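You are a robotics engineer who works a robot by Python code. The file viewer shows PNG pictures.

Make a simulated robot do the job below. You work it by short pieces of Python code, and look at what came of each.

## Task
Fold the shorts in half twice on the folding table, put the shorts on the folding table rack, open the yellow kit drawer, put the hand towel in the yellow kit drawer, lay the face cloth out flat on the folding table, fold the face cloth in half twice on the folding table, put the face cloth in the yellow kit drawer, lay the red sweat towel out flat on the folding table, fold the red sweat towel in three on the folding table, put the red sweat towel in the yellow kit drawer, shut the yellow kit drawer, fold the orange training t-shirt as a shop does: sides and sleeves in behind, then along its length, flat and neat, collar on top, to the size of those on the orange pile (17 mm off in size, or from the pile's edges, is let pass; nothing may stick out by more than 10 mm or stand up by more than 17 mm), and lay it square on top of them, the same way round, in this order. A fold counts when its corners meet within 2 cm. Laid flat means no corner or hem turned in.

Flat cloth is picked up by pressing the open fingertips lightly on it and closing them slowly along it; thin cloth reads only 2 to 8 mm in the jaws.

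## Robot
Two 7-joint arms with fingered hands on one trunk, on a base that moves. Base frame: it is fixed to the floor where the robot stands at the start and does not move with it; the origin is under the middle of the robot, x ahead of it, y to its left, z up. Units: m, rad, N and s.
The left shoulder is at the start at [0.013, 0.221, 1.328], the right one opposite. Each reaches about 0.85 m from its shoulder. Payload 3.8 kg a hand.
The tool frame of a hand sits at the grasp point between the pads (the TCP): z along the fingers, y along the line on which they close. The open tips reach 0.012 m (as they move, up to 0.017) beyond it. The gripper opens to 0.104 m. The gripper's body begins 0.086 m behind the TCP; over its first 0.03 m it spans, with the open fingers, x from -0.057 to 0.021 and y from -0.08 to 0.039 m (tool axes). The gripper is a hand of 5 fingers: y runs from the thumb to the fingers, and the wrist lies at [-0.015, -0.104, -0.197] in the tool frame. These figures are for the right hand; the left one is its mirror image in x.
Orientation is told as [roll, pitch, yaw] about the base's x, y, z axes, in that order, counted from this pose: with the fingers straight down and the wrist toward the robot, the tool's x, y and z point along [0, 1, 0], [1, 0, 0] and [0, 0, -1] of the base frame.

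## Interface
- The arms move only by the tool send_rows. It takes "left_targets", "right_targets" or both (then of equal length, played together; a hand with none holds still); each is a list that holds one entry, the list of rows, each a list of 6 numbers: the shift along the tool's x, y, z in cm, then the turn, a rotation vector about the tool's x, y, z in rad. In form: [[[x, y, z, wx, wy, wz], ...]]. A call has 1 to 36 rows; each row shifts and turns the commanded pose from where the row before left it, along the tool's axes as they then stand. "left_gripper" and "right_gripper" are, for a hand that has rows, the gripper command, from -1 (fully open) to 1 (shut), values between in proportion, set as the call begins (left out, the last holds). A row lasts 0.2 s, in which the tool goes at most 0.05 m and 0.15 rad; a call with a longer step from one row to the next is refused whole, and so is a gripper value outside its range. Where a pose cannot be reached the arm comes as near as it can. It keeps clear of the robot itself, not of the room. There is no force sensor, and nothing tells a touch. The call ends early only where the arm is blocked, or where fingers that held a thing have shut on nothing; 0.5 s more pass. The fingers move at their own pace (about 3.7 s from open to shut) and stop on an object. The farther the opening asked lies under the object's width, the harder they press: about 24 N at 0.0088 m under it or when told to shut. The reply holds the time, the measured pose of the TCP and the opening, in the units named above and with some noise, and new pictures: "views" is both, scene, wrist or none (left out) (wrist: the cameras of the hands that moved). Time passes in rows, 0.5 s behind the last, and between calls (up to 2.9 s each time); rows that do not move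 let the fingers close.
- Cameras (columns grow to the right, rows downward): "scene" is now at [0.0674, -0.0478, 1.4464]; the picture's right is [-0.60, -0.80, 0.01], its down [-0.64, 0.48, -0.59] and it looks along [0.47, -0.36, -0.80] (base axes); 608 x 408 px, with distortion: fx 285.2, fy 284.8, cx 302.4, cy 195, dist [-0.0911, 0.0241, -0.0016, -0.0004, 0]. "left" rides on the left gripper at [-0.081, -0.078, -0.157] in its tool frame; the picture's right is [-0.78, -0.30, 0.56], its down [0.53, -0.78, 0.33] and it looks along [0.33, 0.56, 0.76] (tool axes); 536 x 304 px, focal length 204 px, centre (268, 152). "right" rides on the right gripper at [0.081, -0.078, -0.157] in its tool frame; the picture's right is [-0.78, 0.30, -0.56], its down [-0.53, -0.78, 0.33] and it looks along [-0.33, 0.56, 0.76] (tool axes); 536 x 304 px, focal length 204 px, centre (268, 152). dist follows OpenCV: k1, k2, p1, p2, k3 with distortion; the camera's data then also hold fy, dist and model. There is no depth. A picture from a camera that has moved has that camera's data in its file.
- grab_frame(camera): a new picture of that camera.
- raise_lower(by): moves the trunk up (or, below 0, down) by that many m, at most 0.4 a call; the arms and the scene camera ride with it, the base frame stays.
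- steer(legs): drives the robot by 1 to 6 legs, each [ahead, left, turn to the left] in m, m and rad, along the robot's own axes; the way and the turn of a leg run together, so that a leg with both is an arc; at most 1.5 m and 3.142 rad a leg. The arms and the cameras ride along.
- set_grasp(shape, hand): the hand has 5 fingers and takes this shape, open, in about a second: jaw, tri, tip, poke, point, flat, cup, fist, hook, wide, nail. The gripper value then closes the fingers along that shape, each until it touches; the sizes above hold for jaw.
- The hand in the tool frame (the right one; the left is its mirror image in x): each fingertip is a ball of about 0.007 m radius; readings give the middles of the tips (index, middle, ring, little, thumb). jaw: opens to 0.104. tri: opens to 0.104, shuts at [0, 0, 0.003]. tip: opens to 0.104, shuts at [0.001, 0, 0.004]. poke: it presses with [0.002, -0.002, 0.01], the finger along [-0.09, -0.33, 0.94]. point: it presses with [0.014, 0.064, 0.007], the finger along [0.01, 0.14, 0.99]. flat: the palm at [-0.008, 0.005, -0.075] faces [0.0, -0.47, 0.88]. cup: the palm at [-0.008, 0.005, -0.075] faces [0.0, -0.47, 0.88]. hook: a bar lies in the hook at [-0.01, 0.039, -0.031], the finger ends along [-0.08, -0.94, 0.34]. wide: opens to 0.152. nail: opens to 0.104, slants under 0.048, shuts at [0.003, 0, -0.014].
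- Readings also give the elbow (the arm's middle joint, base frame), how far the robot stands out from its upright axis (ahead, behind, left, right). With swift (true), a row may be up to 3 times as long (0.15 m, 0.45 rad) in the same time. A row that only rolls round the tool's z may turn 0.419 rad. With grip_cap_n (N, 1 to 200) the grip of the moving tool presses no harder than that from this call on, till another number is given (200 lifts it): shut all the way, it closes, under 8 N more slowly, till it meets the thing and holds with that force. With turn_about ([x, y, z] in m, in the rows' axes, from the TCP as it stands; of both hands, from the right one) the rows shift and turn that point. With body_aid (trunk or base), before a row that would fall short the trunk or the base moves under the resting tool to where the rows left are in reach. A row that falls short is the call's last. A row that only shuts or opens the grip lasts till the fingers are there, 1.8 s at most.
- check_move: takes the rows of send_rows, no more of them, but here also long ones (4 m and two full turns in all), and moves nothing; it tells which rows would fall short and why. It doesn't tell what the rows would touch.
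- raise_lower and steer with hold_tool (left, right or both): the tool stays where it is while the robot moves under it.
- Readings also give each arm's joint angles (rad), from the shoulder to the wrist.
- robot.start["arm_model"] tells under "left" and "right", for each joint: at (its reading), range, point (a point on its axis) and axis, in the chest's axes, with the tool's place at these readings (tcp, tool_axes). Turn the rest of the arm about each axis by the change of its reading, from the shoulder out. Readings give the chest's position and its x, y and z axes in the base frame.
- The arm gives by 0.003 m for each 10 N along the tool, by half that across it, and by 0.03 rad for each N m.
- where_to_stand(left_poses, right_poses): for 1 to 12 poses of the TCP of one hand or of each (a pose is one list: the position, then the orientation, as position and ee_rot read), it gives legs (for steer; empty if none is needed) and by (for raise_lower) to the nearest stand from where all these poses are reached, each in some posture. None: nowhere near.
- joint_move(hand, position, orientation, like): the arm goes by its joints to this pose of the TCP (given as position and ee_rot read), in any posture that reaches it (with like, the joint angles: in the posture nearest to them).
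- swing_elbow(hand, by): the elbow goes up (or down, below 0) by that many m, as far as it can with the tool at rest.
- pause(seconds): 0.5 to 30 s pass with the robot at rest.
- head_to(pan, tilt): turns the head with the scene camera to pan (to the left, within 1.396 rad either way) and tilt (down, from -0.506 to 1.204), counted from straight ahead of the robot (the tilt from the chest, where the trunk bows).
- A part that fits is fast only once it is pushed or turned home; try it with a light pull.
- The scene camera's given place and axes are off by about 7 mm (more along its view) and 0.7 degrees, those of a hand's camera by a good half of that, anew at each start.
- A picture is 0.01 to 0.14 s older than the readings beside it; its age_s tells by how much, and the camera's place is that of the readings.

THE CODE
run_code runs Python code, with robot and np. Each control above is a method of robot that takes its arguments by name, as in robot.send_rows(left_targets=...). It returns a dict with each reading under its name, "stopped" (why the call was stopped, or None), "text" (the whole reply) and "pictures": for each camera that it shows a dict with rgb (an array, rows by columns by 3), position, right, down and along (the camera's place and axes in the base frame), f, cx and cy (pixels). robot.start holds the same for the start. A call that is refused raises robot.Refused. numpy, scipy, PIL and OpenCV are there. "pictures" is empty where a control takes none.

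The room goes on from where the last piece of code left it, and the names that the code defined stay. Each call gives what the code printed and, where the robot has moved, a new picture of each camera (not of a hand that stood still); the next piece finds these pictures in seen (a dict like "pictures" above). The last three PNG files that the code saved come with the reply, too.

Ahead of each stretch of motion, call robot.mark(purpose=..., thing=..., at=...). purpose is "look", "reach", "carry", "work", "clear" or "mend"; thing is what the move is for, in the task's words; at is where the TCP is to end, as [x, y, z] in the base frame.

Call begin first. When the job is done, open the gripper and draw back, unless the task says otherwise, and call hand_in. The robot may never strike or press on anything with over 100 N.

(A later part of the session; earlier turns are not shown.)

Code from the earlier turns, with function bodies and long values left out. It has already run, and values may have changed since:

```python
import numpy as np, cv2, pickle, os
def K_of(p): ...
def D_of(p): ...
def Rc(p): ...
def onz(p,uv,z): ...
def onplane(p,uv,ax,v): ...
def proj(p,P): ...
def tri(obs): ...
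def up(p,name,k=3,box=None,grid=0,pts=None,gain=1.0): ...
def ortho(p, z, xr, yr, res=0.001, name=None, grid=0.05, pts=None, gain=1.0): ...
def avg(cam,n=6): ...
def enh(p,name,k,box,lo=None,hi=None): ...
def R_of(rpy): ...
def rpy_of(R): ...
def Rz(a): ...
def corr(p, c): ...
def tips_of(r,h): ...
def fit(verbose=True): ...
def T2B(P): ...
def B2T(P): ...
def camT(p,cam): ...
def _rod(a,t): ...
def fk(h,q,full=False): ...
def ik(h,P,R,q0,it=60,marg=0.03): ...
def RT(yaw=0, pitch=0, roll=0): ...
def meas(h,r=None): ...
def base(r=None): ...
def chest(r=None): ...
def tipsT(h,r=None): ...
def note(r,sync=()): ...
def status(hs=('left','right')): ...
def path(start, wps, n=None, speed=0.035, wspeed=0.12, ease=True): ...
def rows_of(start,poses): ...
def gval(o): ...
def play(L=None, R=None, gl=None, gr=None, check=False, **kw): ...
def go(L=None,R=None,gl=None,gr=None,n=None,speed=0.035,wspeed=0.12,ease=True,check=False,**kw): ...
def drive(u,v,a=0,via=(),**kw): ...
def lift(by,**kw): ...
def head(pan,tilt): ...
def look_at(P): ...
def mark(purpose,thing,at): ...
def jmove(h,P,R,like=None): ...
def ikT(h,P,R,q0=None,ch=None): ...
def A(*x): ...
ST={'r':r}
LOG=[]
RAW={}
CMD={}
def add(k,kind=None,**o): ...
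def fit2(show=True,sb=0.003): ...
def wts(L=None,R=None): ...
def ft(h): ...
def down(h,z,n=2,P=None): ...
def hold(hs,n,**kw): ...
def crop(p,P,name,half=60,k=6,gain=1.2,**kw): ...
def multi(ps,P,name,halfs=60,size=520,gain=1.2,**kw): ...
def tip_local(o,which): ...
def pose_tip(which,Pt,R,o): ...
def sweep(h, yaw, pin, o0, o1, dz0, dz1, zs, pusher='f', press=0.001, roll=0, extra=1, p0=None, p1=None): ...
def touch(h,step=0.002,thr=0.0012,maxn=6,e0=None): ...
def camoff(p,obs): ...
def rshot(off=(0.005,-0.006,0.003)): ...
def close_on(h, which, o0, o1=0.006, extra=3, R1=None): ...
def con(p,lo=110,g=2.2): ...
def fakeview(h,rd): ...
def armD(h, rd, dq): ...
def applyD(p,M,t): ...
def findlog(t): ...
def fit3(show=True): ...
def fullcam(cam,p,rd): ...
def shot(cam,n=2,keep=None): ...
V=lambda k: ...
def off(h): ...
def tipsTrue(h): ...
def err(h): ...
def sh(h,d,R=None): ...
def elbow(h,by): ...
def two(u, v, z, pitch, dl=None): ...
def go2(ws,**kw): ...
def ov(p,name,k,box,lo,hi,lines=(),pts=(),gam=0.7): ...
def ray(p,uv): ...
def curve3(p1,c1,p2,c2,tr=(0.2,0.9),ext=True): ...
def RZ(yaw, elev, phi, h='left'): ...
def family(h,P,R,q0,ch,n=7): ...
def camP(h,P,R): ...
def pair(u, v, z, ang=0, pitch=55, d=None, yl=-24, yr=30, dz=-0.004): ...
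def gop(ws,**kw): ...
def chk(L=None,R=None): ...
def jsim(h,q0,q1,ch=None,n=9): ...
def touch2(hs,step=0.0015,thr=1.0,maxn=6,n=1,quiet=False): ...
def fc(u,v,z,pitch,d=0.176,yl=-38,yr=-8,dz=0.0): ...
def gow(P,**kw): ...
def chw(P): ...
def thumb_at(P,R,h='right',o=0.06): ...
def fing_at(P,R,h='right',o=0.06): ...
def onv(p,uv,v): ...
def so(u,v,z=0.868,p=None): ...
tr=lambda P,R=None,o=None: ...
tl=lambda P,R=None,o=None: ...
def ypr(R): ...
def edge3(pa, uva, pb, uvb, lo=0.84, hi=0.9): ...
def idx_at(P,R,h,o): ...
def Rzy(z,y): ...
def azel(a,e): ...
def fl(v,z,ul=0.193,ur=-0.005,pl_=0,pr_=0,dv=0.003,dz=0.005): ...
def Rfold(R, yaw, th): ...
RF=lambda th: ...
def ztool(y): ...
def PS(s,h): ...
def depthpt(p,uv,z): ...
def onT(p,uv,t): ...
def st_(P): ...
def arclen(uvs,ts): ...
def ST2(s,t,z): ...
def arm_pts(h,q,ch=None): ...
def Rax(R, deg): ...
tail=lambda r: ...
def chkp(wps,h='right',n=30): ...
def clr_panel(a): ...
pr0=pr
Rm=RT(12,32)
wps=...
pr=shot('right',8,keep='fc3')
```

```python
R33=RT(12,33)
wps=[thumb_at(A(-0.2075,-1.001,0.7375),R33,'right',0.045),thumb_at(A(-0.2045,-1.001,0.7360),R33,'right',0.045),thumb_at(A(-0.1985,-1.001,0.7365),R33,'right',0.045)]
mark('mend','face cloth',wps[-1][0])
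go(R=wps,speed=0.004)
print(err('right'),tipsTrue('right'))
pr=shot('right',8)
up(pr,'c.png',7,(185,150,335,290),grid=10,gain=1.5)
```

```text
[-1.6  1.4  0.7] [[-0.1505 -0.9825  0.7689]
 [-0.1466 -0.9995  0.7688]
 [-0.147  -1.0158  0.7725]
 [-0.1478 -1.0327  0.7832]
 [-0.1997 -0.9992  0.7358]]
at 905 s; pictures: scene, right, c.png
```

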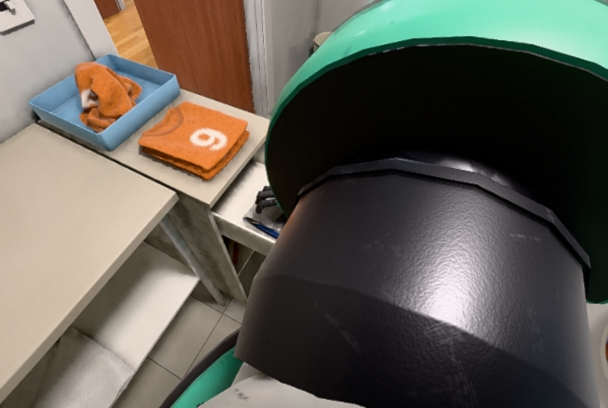

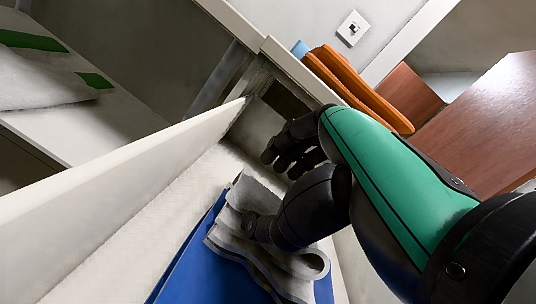

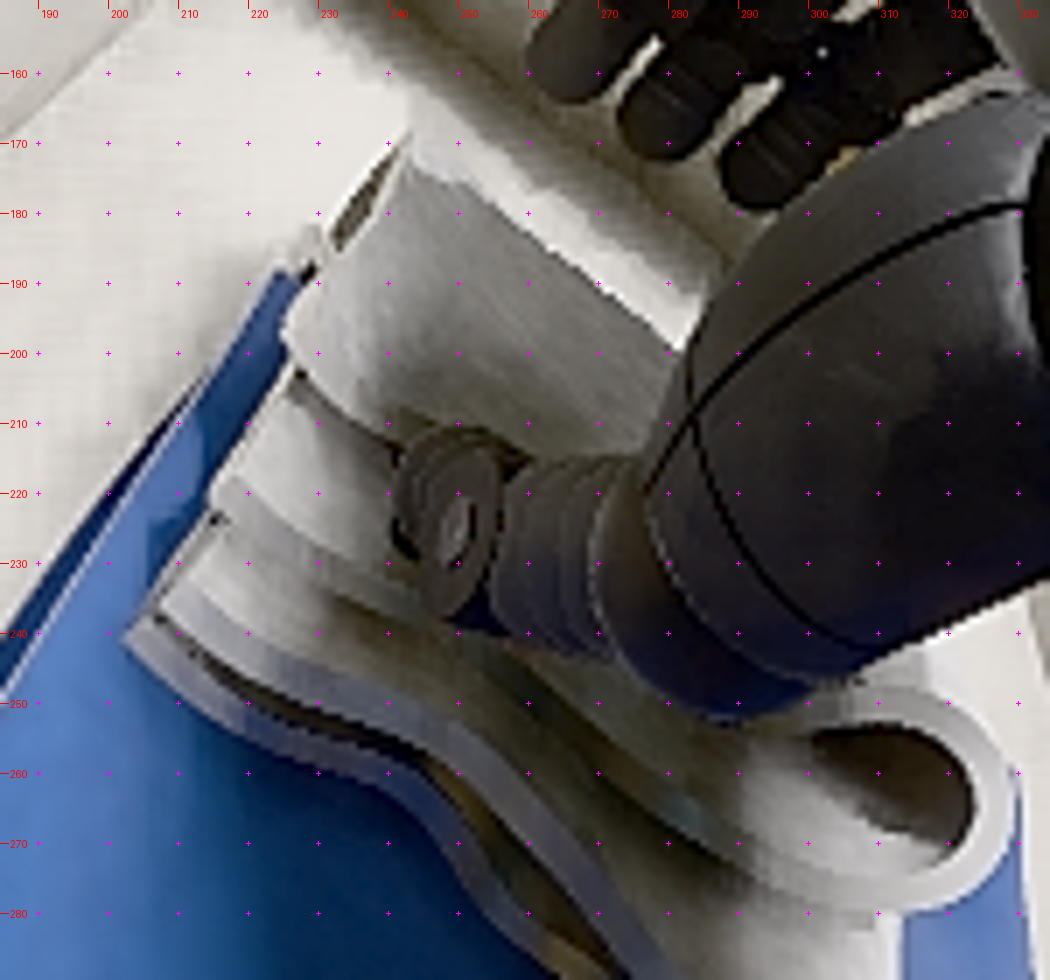

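```python
wps=[thumb_at(A(-0.1955,-1.001,0.7425),R33,'right',0.045),thumb_at(A(-0.191,-1.001,0.750),R33,'right',0.045)]
go(R=wps,speed=0.004)
print(err('right'),tipsTrue('right'))
pr=shot('right',8)
up(pr,'c.png',7,(185,160,335,300),grid=10,gain=1.5)
ps=shot('scene',6); up(ps,'a.png',14,(235,180,295,245),grid=5,gain=1.2)
```

```text
[-1.3  0.9  0.6] [[-0.1429 -0.983   0.7821]
 [-0.139  -1.0001  0.7821]
 [-0.1394 -1.0164  0.7858]
 [-0.1401 -1.0333  0.7964]
 [-0.1922 -0.9997  0.7491]]
at 906 s; pictures: scene, right, c.png, a.png
```

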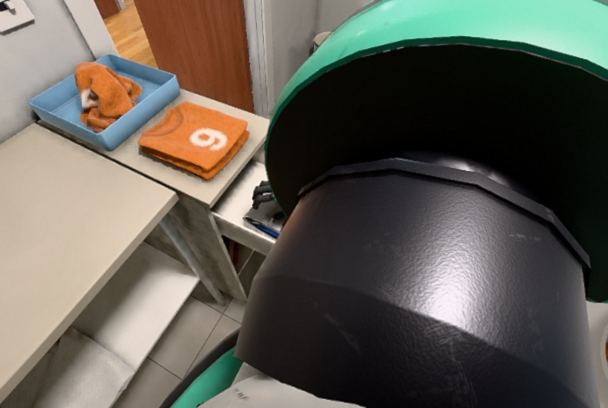

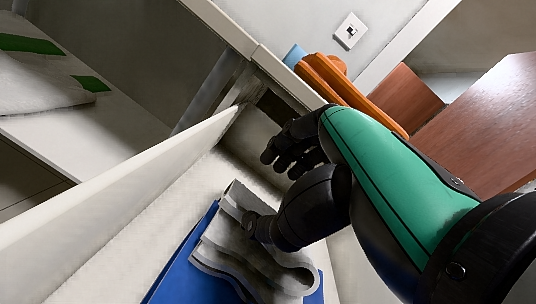

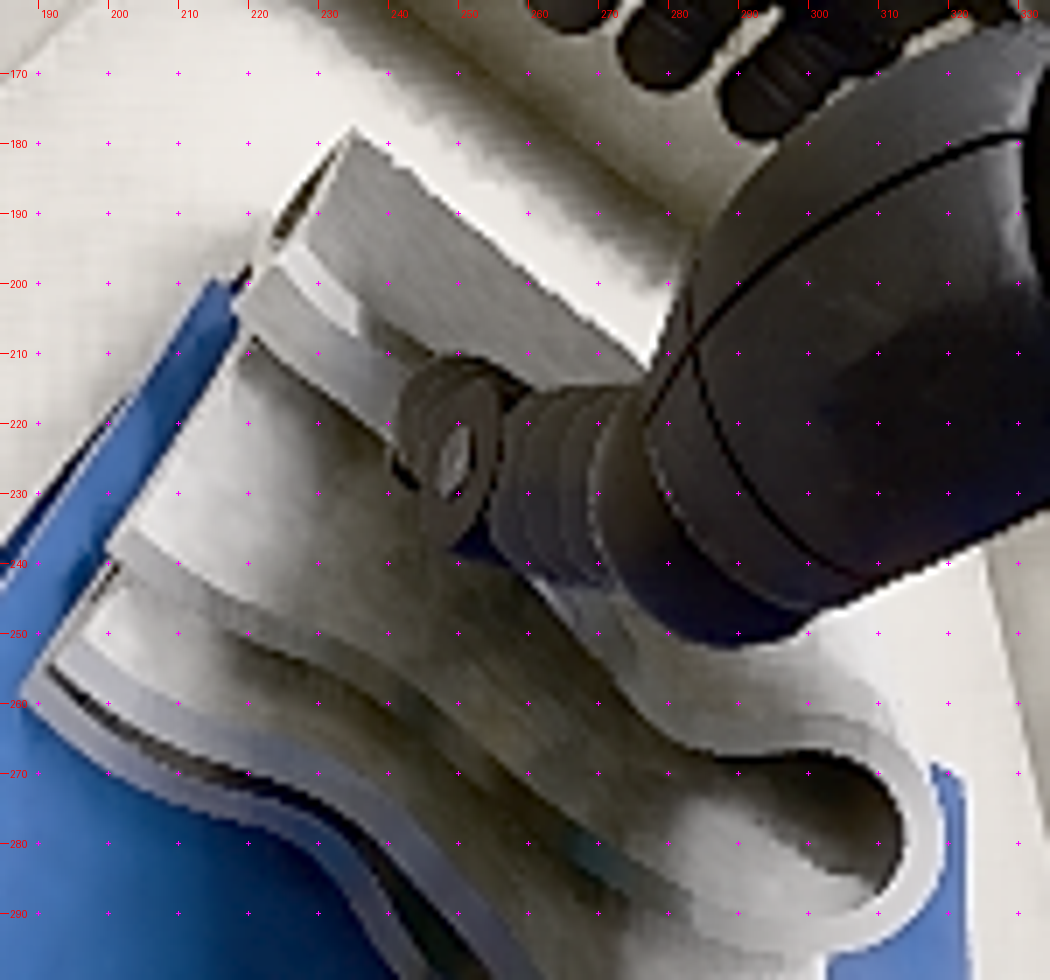

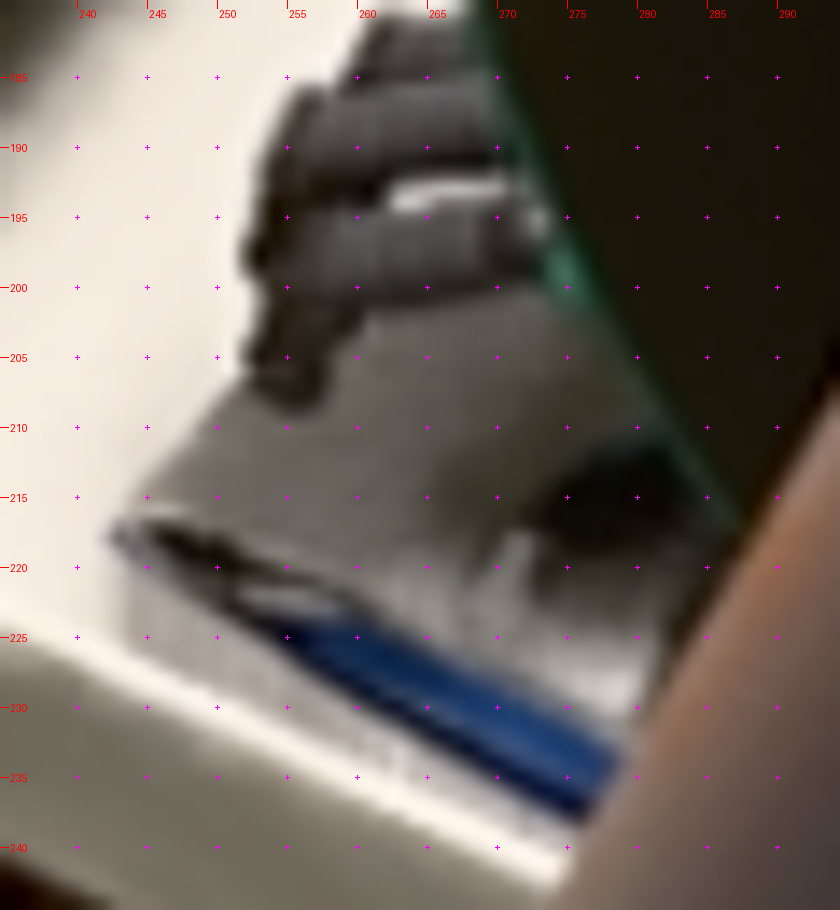

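```python
wps=[thumb_at(A(-0.191,-1.001,0.7385),R33,'right',0.045),thumb_at(A(-0.186,-1.001,0.7368),R33,'right',0.045)]
go(R=wps,speed=0.004)
print(err('right'),tipsTrue('right'))
pr=shot('right',8)
up(pr,'c.png',7,(185,160,335,300),grid=10,gain=1.6)
ps=shot('scene',6); up(ps,'a.png',14,(235,180,295,245),grid=5,gain=1.3)
```

```text
[-1.6  1.6  0.5] [[-0.1379 -0.9823  0.769 ]
 [-0.134  -0.9994  0.7689]
 [-0.1344 -1.0157  0.7726]
 [-0.1352 -1.0326  0.7833]
 [-0.1867 -0.9998  0.7364]]
at 908 s; pictures: scene, right, c.png, a.png
```

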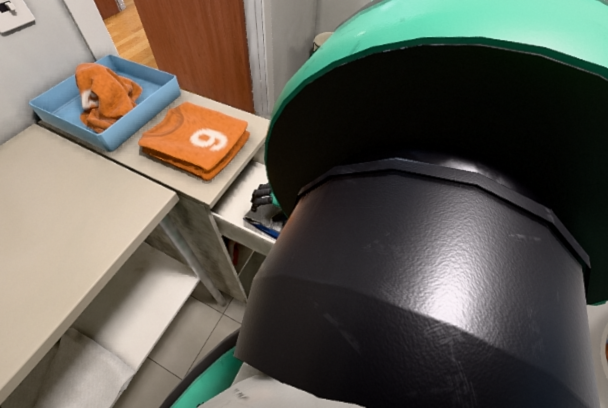

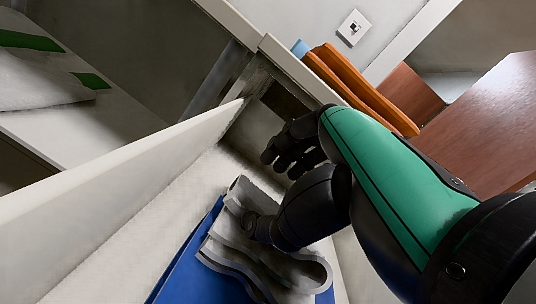

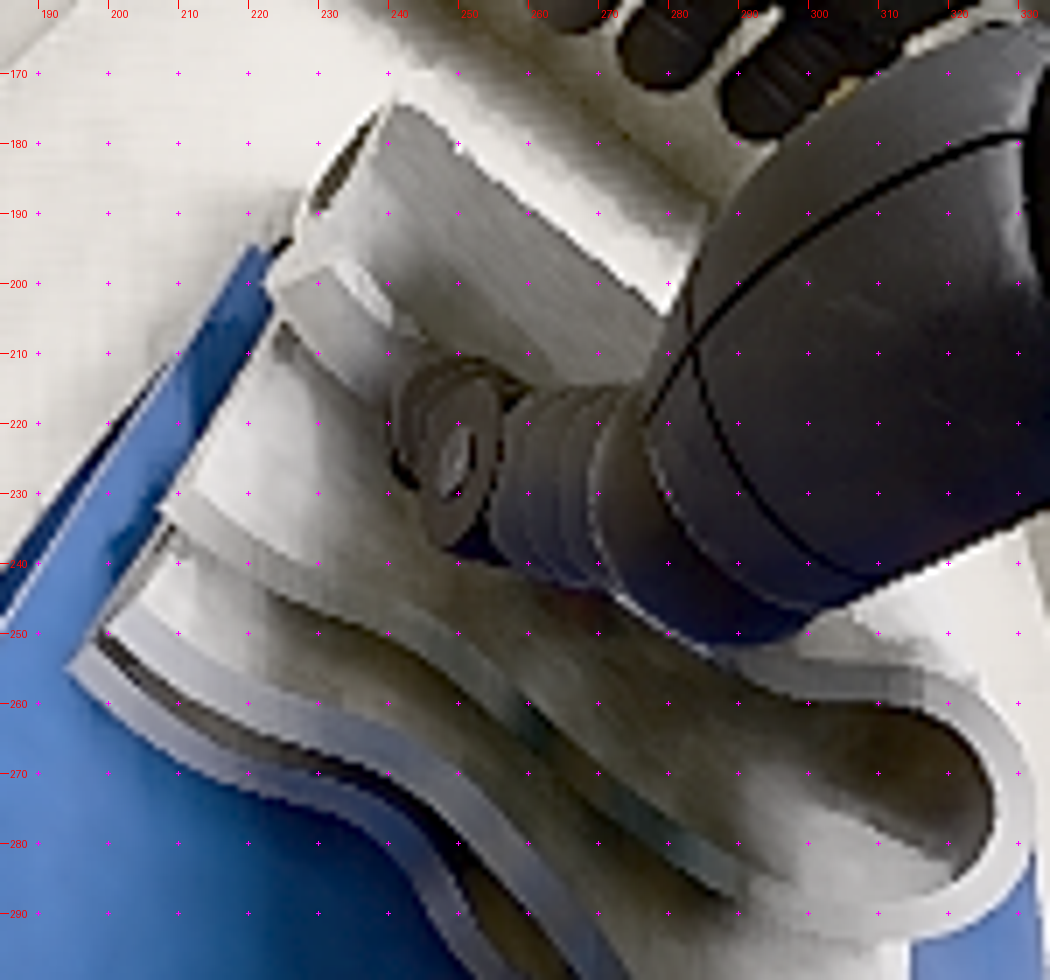

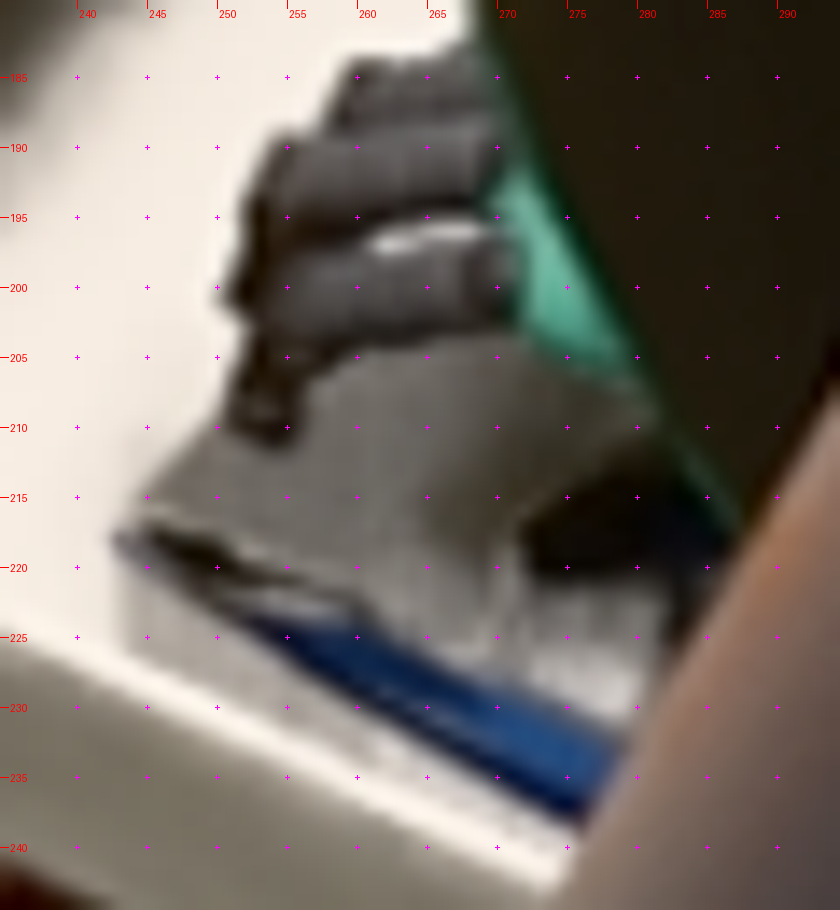

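```python
rows=[]
oo=np.clip(0.045-0.0056*np.arange(1,11)+0.003,0.0,0.045)
for k,ok_ in enumerate(oo):
    fr=min(1,(k+1)/7)
    rows.append(thumb_at(A(-0.186,-1.001,0.7368+0.001*fr),RT(12,33-9*fr),'right',ok_))
rows+=[rows[-1]]
play(R=rows,gr=1.0)
status(['right']); print(tipsTrue('right'))
pr=shot('right',8)
up(pr,'c.png',7,(185,145,335,290),grid=10,gain=1.6)
ps=shot('scene',6); up(ps,'a.png',14,(235,180,295,245),grid=5,gain=1.3)
```

```text
t 910.6 base [-0.4351 -0.6093  0.0045] chest [-0.4517 -0.6116  1.2437] trunk [-0.314, 0.142] out [0.54, 0.34, 0.48, 0.49]
  right [-0.1853 -1.0009  0.7421] err [-1.7829  0.9535 -0.0847] mm [-0.003 -0.008 -0.005] open 0.0 q [-0.925, 0.469, 0.358, 1.826, -0.806, 0.372, 1.258] elb [-0.6075 -0.9749  1.076 ]
[[-0.1781 -0.9906  0.7403]
 [-0.1762 -1.0083  0.7397]
 [-0.1771 -1.0264  0.7432]
 [-0.1762 -1.0399  0.755 ]
 [-0.1868 -1.0002  0.7349]]
at 911 s; pictures: scene, right, c.png, a.png
```

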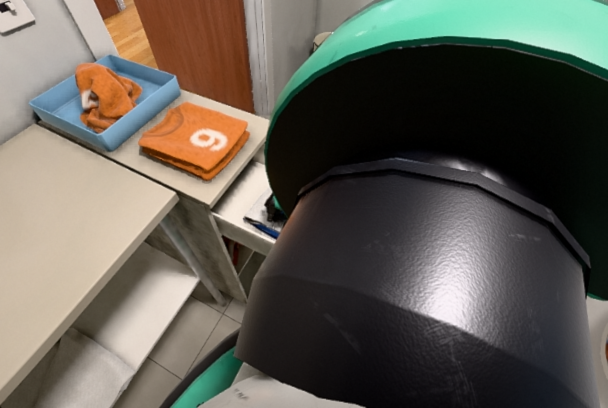

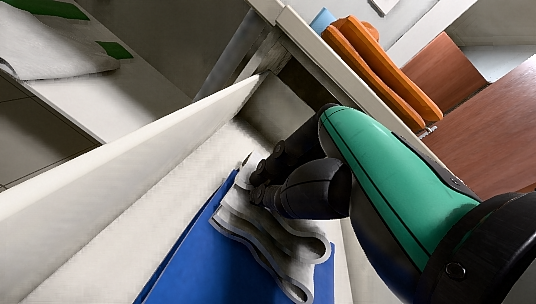

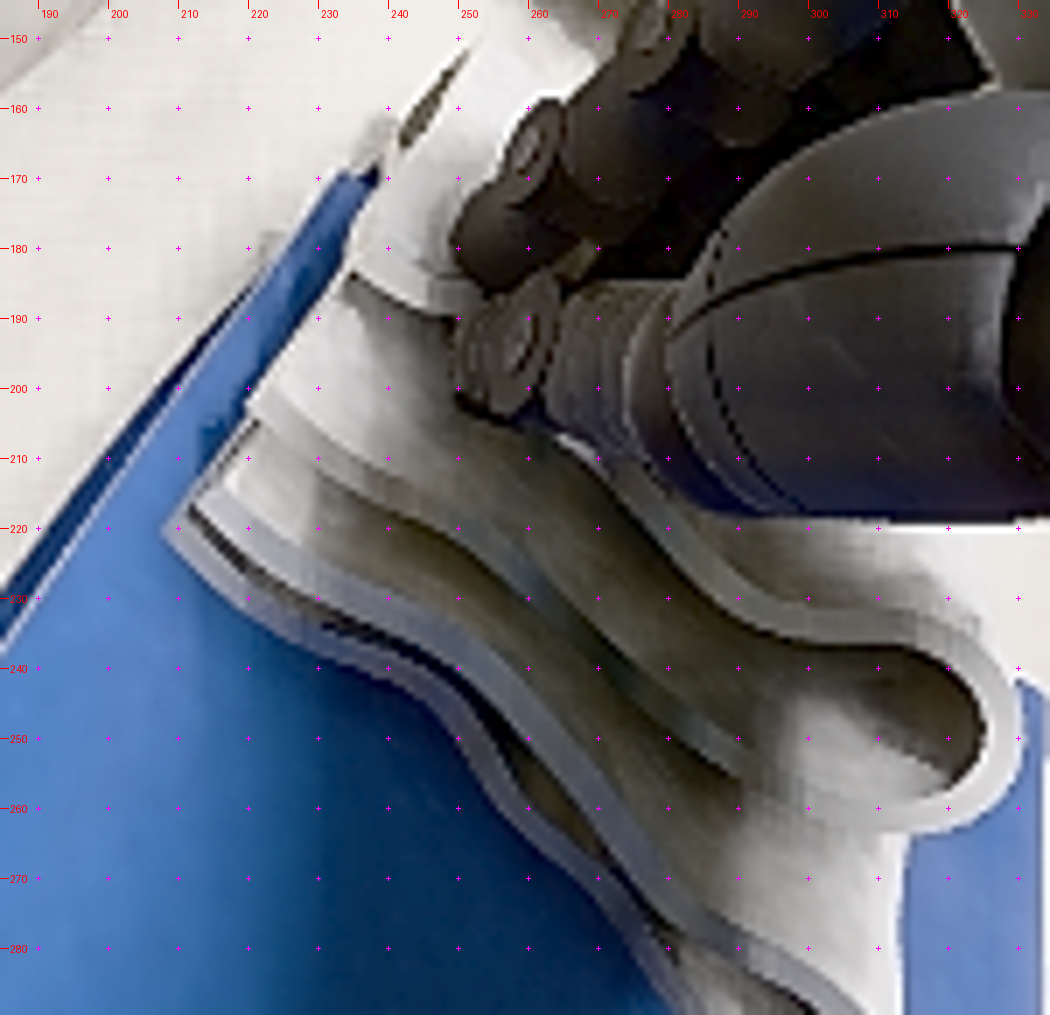

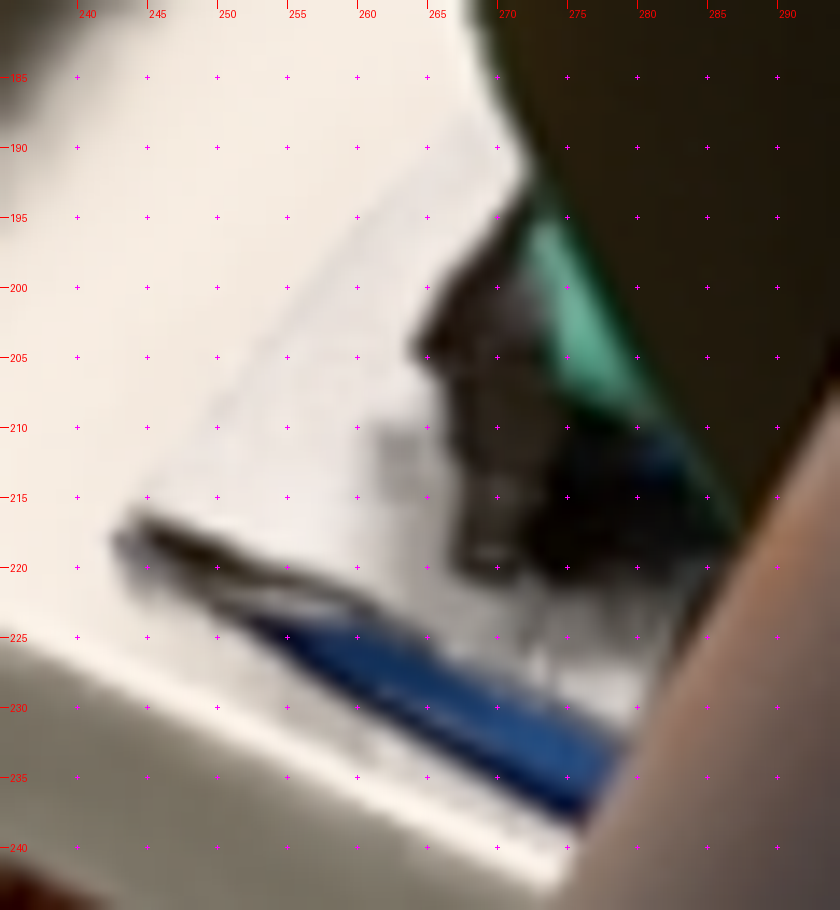

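```python
Pn,Rn=CMD['right']
wps=[(Pn+A(-0.008,-0.001,0.007),RT(12,25)),(Pn+A(-0.023,-0.004,0.008),RT(12,28))]
q=np.array(ST['r']['right_joint angles']); print([round(clr_panel(arm_pts('right',ikT('right',*w,q)[0])),3) for w in wps])
mark('mend','face cloth',wps[-1][0])
go(R=wps,speed=0.005)
status(['right']); print(tipsTrue('right'))
pr=shot('right',8)
up(pr,'c.png',7,(185,135,335,280),grid=10,gain=1.6)
ps=shot('scene',6); up(ps,'a.png',14,(235,180,295,245),grid=5,gain=1.3)
```

```text
[np.float64(0.079), np.float64(0.06)]
t 912.4 base [-0.4351 -0.6093  0.0045] chest [-0.4517 -0.6117  1.2437] trunk [-0.314, 0.142] out [0.54, 0.34, 0.48, 0.5]
  right [-0.2081 -1.0046  0.7502] err [-1.5394  1.2612  0.0153] mm [-0.002  0.001 -0.006] open 0.0 q [-0.951, 0.353, 0.435, 1.815, -0.764, 0.511, 1.155] elb [-0.6248 -0.9456  1.0752]
[[-0.2005 -0.9942  0.7487]
 [-0.1998 -1.0108  0.7476]
 [-0.1997 -1.03    0.7511]
 [-0.1995 -1.0437  0.7626]
 [-0.2069 -1.0019  0.7468]]
at 913 s; pictures: scene, right, c.png, a.png
```

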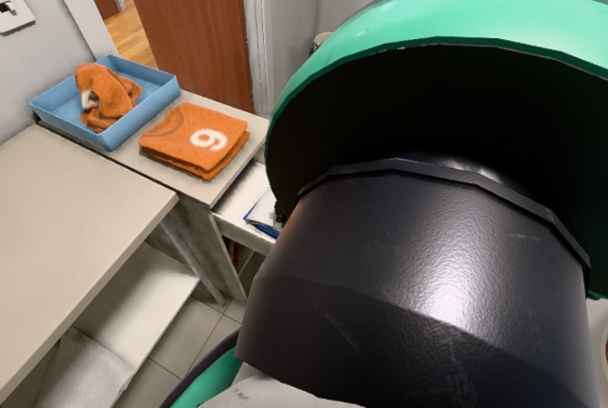

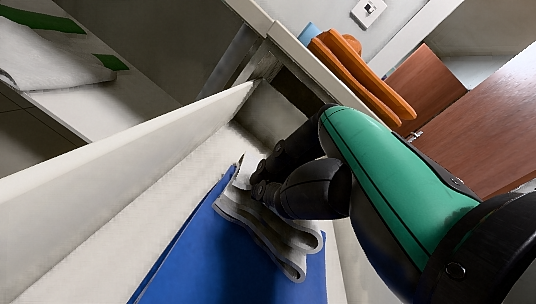

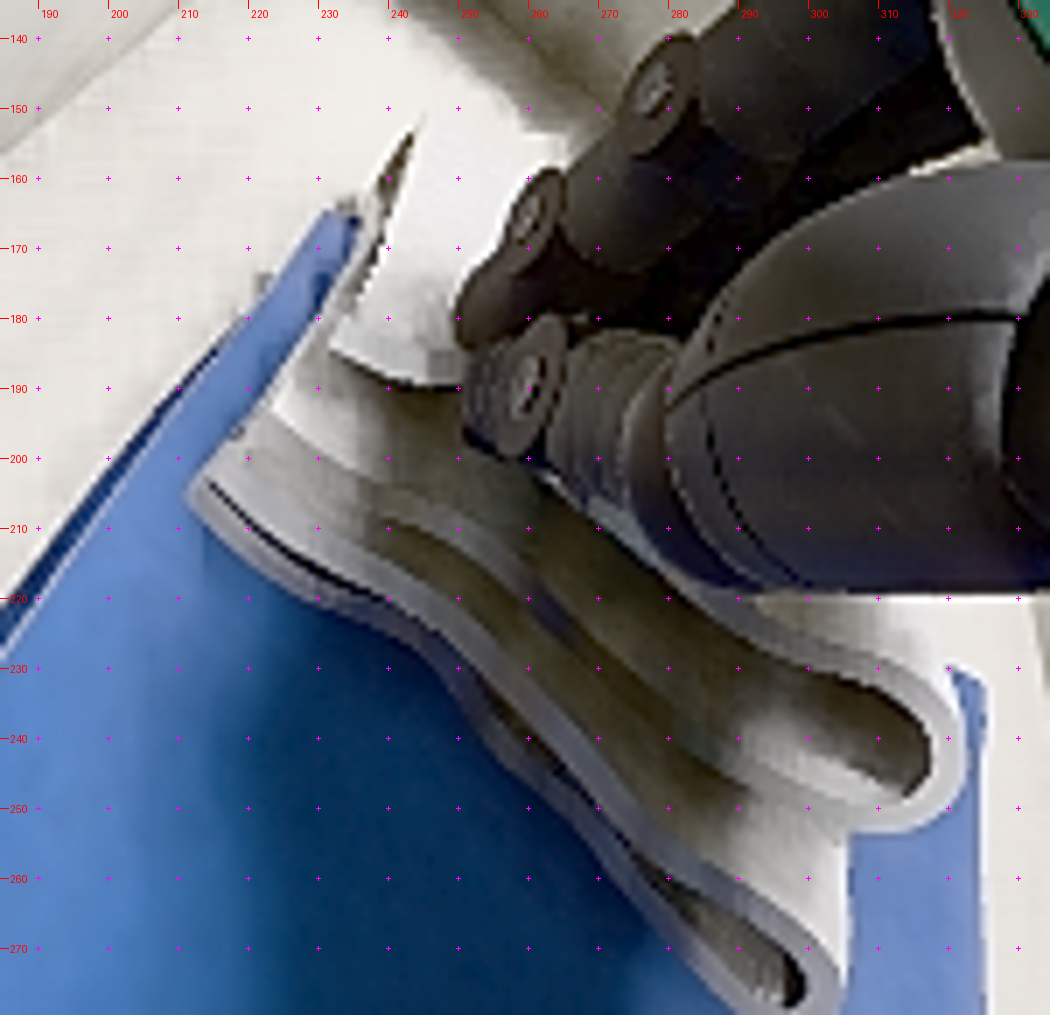

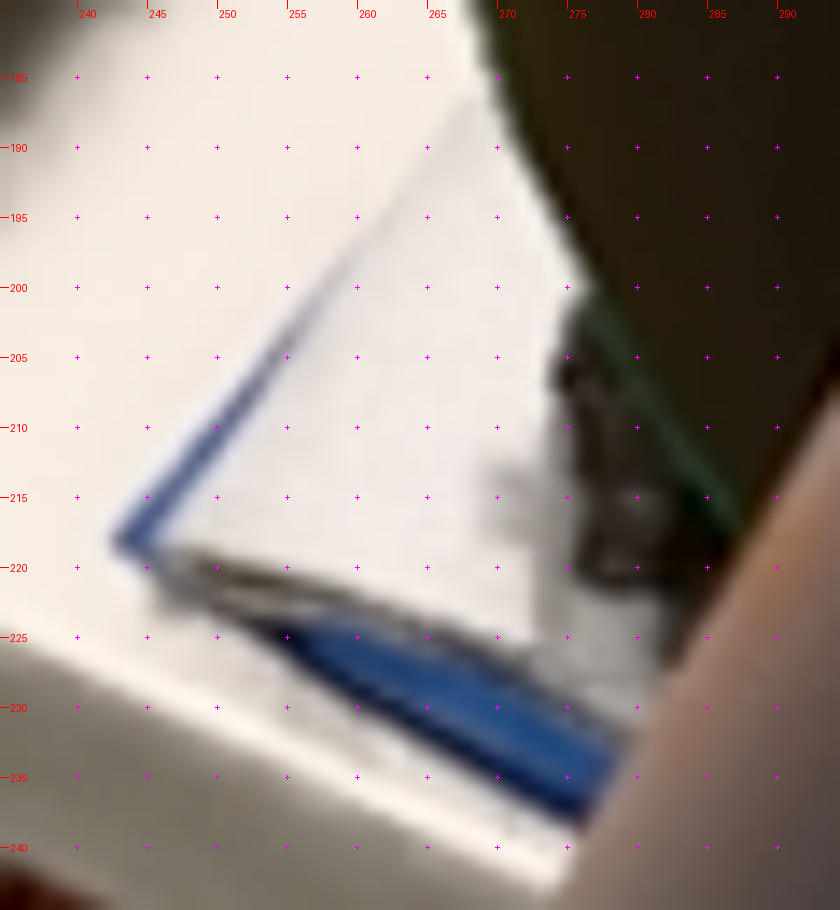

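```python
up(pr,'c.png',16,(205,165,265,220),grid=5,gain=1.2)
for nm,uv,zs in (('top',(232.3,182.5),(0.737,0.741)),('second',(222,191.5),(0.729,)),('third',(213.7,201),(0.723,)),('bottom',(211,204.5),(0.715,))):
    print(nm,[(onz(pr,uv,z),np.round(proj(ps,onz(pr,uv,z)),1)) for z in zs])
print('tubes',onz(pr,(321,242),0.735),onz(pr,(303,277),0.726))
```

```text
top [(array([-0.2081, -0.9796,  0.737 ]), array([279.4, 228.4])), (array([-0.2133, -0.9788,  0.741 ]), array([281.1, 228.7]))]
second [(array([-0.2161, -0.9773,  0.729 ]), array([281.9, 232. ]))]
third [(array([-0.2246, -0.9764,  0.723 ]), array([284.8, 234.7]))]
bottom [(array([-0.2215, -0.9772,  0.715 ]), array([283.8, 235.4]))]
tubes [-0.1933 -1.0921  0.735 ] [-0.2367 -1.0752  0.726 ]
at 913 s; pictures: c.png
```

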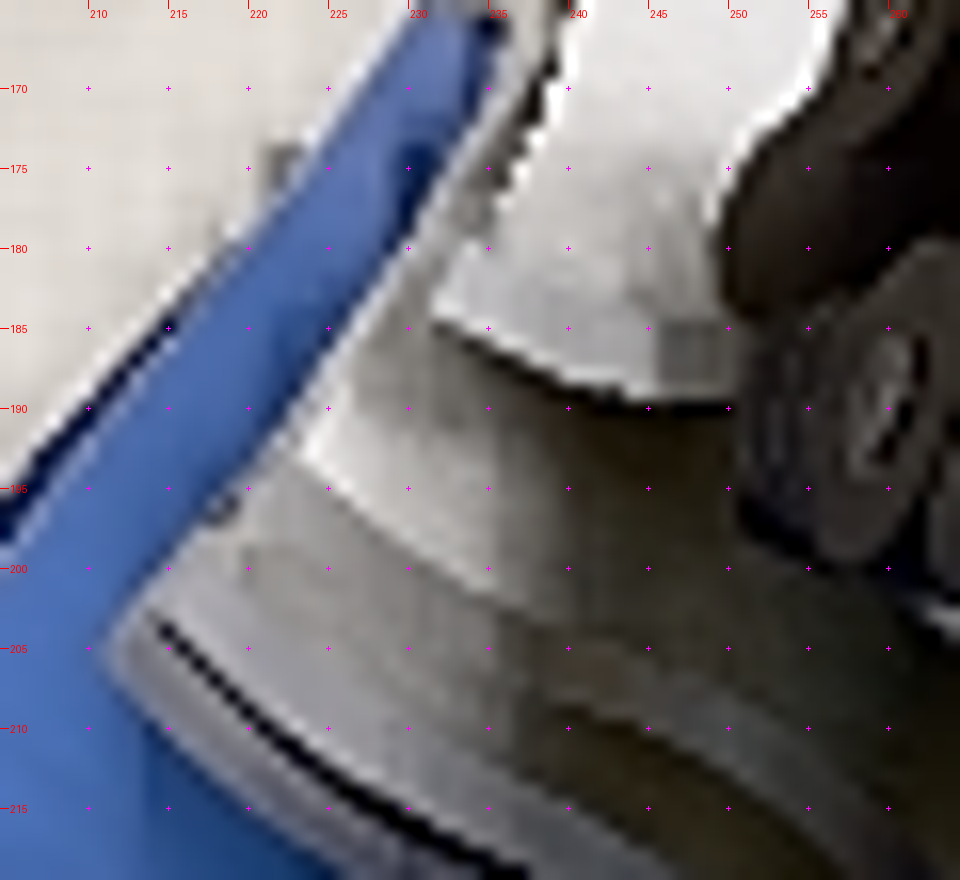

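```python
Pn,Rn=CMD['right']
wps=[(Pn+A(-0.009,0.0,-0.003),RT(4,27))]
q=np.array(ST['r']['right_joint angles']); print([round(clr_panel(arm_pts('right',ikT('right',*w,q)[0])),3) for w in wps])
go(R=wps,n=4)
Rn=CMD['right'][1]; T0=tipsTrue('right')[4]
d0=CMD['right'][0]-thumb_at(T0,Rn,'right',0.0)[0]
rows=[]; os_=[0.003,0.008,0.014,0.02,0.026,0.03,0.03]
for k,o_ in enumerate(os_):
    fr=(k+1)/len(os_)
    Pk,_=thumb_at(T0+A(-0.004*fr,0,0),Rn,'right',o_); rows.append((Pk+d0*(1-fr),Rn))
rows+=path(rows[-1],[thumb_at(T0+A(-0.022,0,0.007),RT(4,25),'right',0.03),thumb_at(T0+A(-0.03,-0.004,0.04),RT(4,22),'right',0.03)],speed=0.011)
mark('clear','face cloth',rows[-1][0])
play(R=rows,gr=gval(0.03))
status(['right'])
pr=shot('right',8,keep='fc_final')
up(pr,'c.png',7,(165,140,315,285),grid=10,gain=1.2)
```

```text
[np.float64(0.053)]
t 916.8 base [-0.4351 -0.6093  0.0045] chest [-0.4513 -0.6115  1.243 ] trunk [-0.314, 0.142] out [0.54, 0.34, 0.48, 0.46]
  right [-0.2312 -1.0043  0.7951] err [-1.738   1.5863  0.7094] mm [-0.003 -0.005 -0.005] open 0.0304 q [-1.162, 0.312, 0.504, 2.098, -1.018, 0.297, 1.52] elb [-0.6586 -0.9365  1.122 ]
at 917 s; pictures: scene, right, c.png
```

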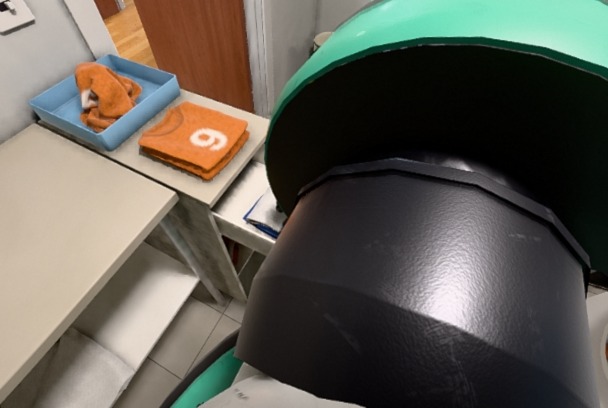

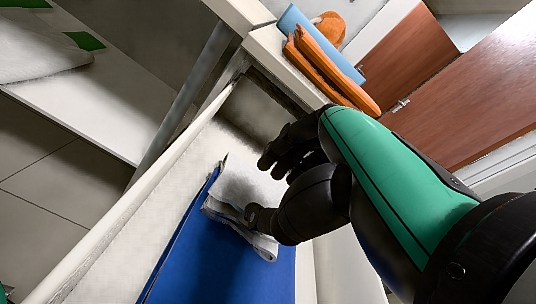

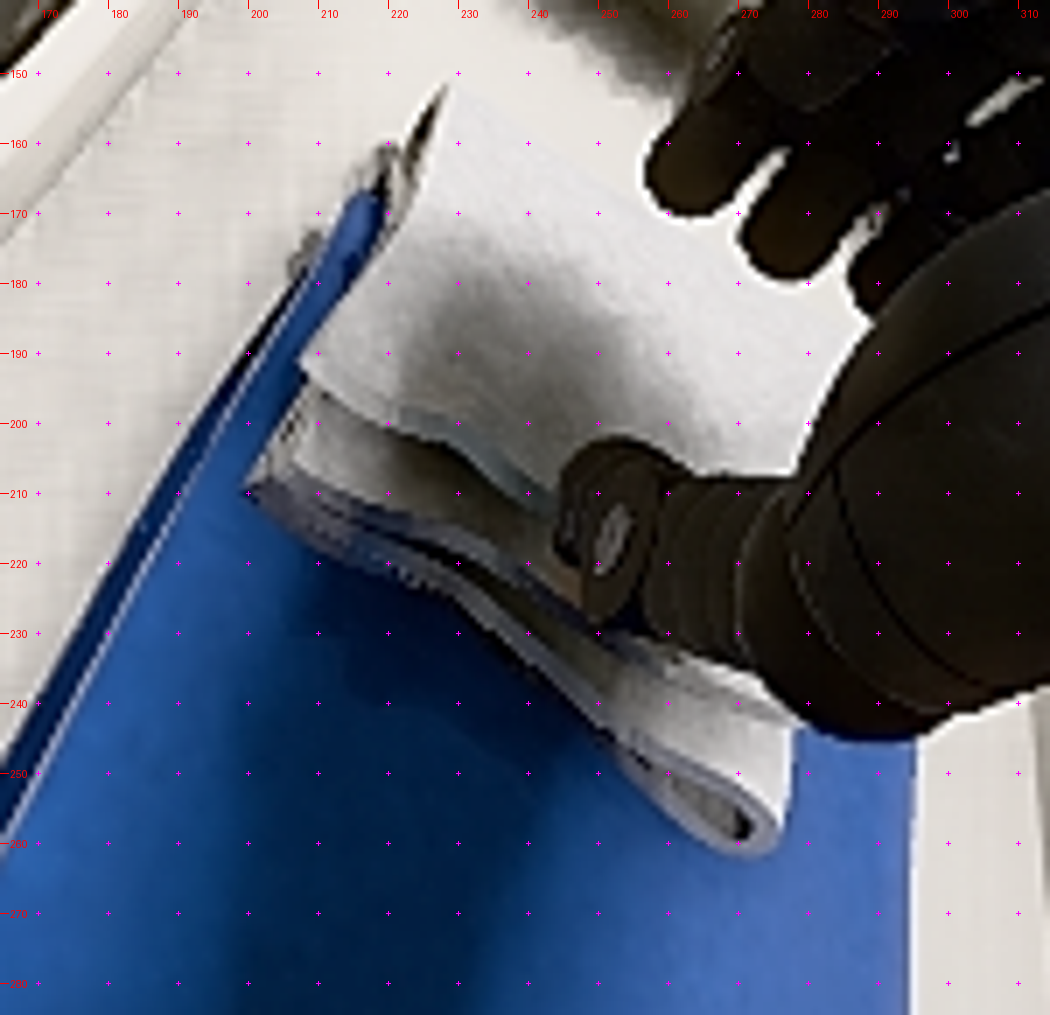

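```python
for nm,uv,zs in (('top',(207.3,191),(0.735,0.738)),('second',(203.5,204.5),(0.728,)),('third',(201.5,207),(0.722,)),('bottom',(199.3,209),(0.715,))):
    print(nm,[onz(pr,uv,z) for z in zs])
up(pr,'c.png',20,(192,180,242,225),grid=5,gain=1.5)
# chest vs base for different trunk heights
seenz={}
for l in LOG:
    try:
        c,Rc_=chest(l); b=base(l); z=round(c[2],2)
        if z not in seenz:
            d=Rz(b[2])[:2,:2].T@(c[:2]-b[:2]); tilt=np.degrees(np.arcsin(-Rc_[2,0])); seenz[z]=(np.round(d,3),round(tilt,1),l['stands out'],l['trunk travel left (down, up)'])
    except Exception as e: pass
for z in sorted(seenz): print(z,seenz[z])
print(RAW.keys())
```

```text
top [array([-0.2118, -0.9723,  0.735 ]), array([-0.2144, -0.9717,  0.738 ])]
second [array([-0.2233, -0.9765,  0.728 ])]
third [array([-0.2226, -0.977 ,  0.722 ])]
bottom [array([-0.2208, -0.9774,  0.715 ])]
0.9 (array([0.113, 0.004]), np.float64(29.7), [0.6, 0.38, 0.48, 0.55], [-0.008, 0.448])
0.93 (array([ 0.1  , -0.002]), np.float64(26.9), [0.58, 0.38, 0.34, 0.38], [-0.03, 0.426])
1.16 (array([ 0.008, -0.003]), np.float64(7.8), [0.6, 0.36, 0.38, 0.46], [-0.229, 0.228])
1.17 (array([ 0.005, -0.001]), np.float64(6.7), [0.58, 0.35, 0.57, 0.58], [-0.248, 0.209])
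1.18 (array([ 0.005, -0.001]), np.float64(6.6), [0.56, 0.35, 0.34, 0.56], [-0.248, 0.209])
1.21 (array([-0.005,  0.003]), np.float64(4.9), [0.6, 0.38, 0.46, 0.47], [-0.279, 0.177])
1.24 (array([-0.016,  0.003]), np.float64(3.1), [0.64, 0.36, 0.43, 0.39], [-0.315, 0.141])
1.25 (array([-0.012,  0.002]), np.float64(3.1), [0.61, 0.34, 0.57, 0.35], [-0.314, 0.143])
1.29 (array([-0.023, -0.003]), np.float64(1.5), [0.6, 0.36, 0.36, 0.5], [-0.359, 0.098])
1.32 (array([-0.024, -0.004]), np.float64(0.8), [0.65, 0.38, 0.35, 0.39], [-0.39, 0.066])
1.33 (array([-0.025, -0.001]), np.float64(0.6), [0.5, 0.32, 0.31, 0.5], [-0.398, 0.059])
1.36 (array([-0.029,  0.001]), np.float64(0.2), [0.51, 0.38, 0.51, 0.35], [-0.43, 0.027])
dict_keys(['s2', 'R2', 'L2', 's0', 's1', 'R0', 'L0', 's3', 'L3', 'R3', 'R4', 'L4', 's4', 'R5', 'cab1', 'cab1R', 'cab1L', 'dr1', 'fc0', 'pile1', 'pile1L', 'pile1R', 'fc_drawer', 'fc_drawerS', 'fc_drawer2', 'fc3', 'fc_final'])
at 917 s; pictures: c.png
```

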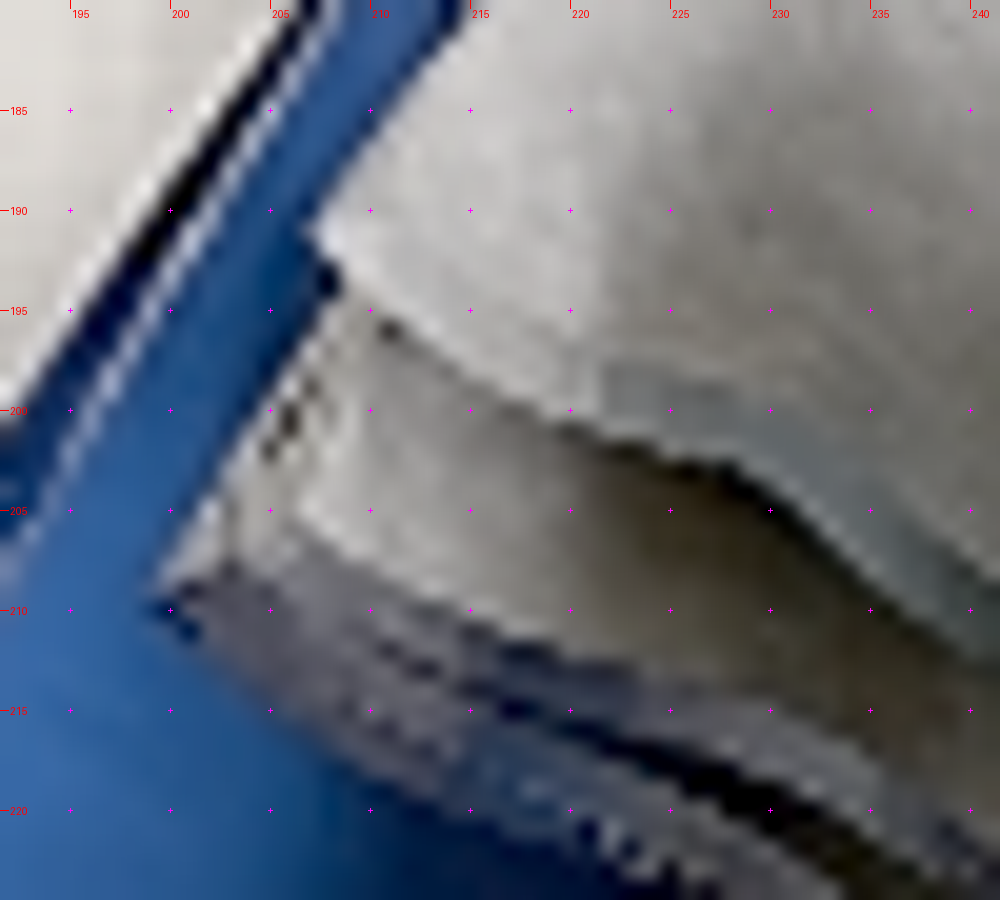

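```python
pc=V('cab1'); print(pc['position']); 
uv=proj(pc,A(0.03,-1.05,0.38)); print(uv)
up(pc,'a.png',8,(int(uv[0])-65,int(uv[1])-55,int(uv[0])+65,int(uv[1])+55),grid=20,gain=1.8)
pcR=V('cab1R'); print(pcR['position']); up(pcR,'b.png',2,gain=1.3)
pcL=V('cab1L'); print(pcL['position']); up(pcL,'c.png',2,gain=1.3)
```

```text
[-0.5088 -0.7695  1.0212]
[271.5647 266.5127]
[-0.4478 -0.8339  0.5998]
[-0.4374 -0.6485  0.6425]
at 917 s; pictures: a.png, b.png, c.png
```

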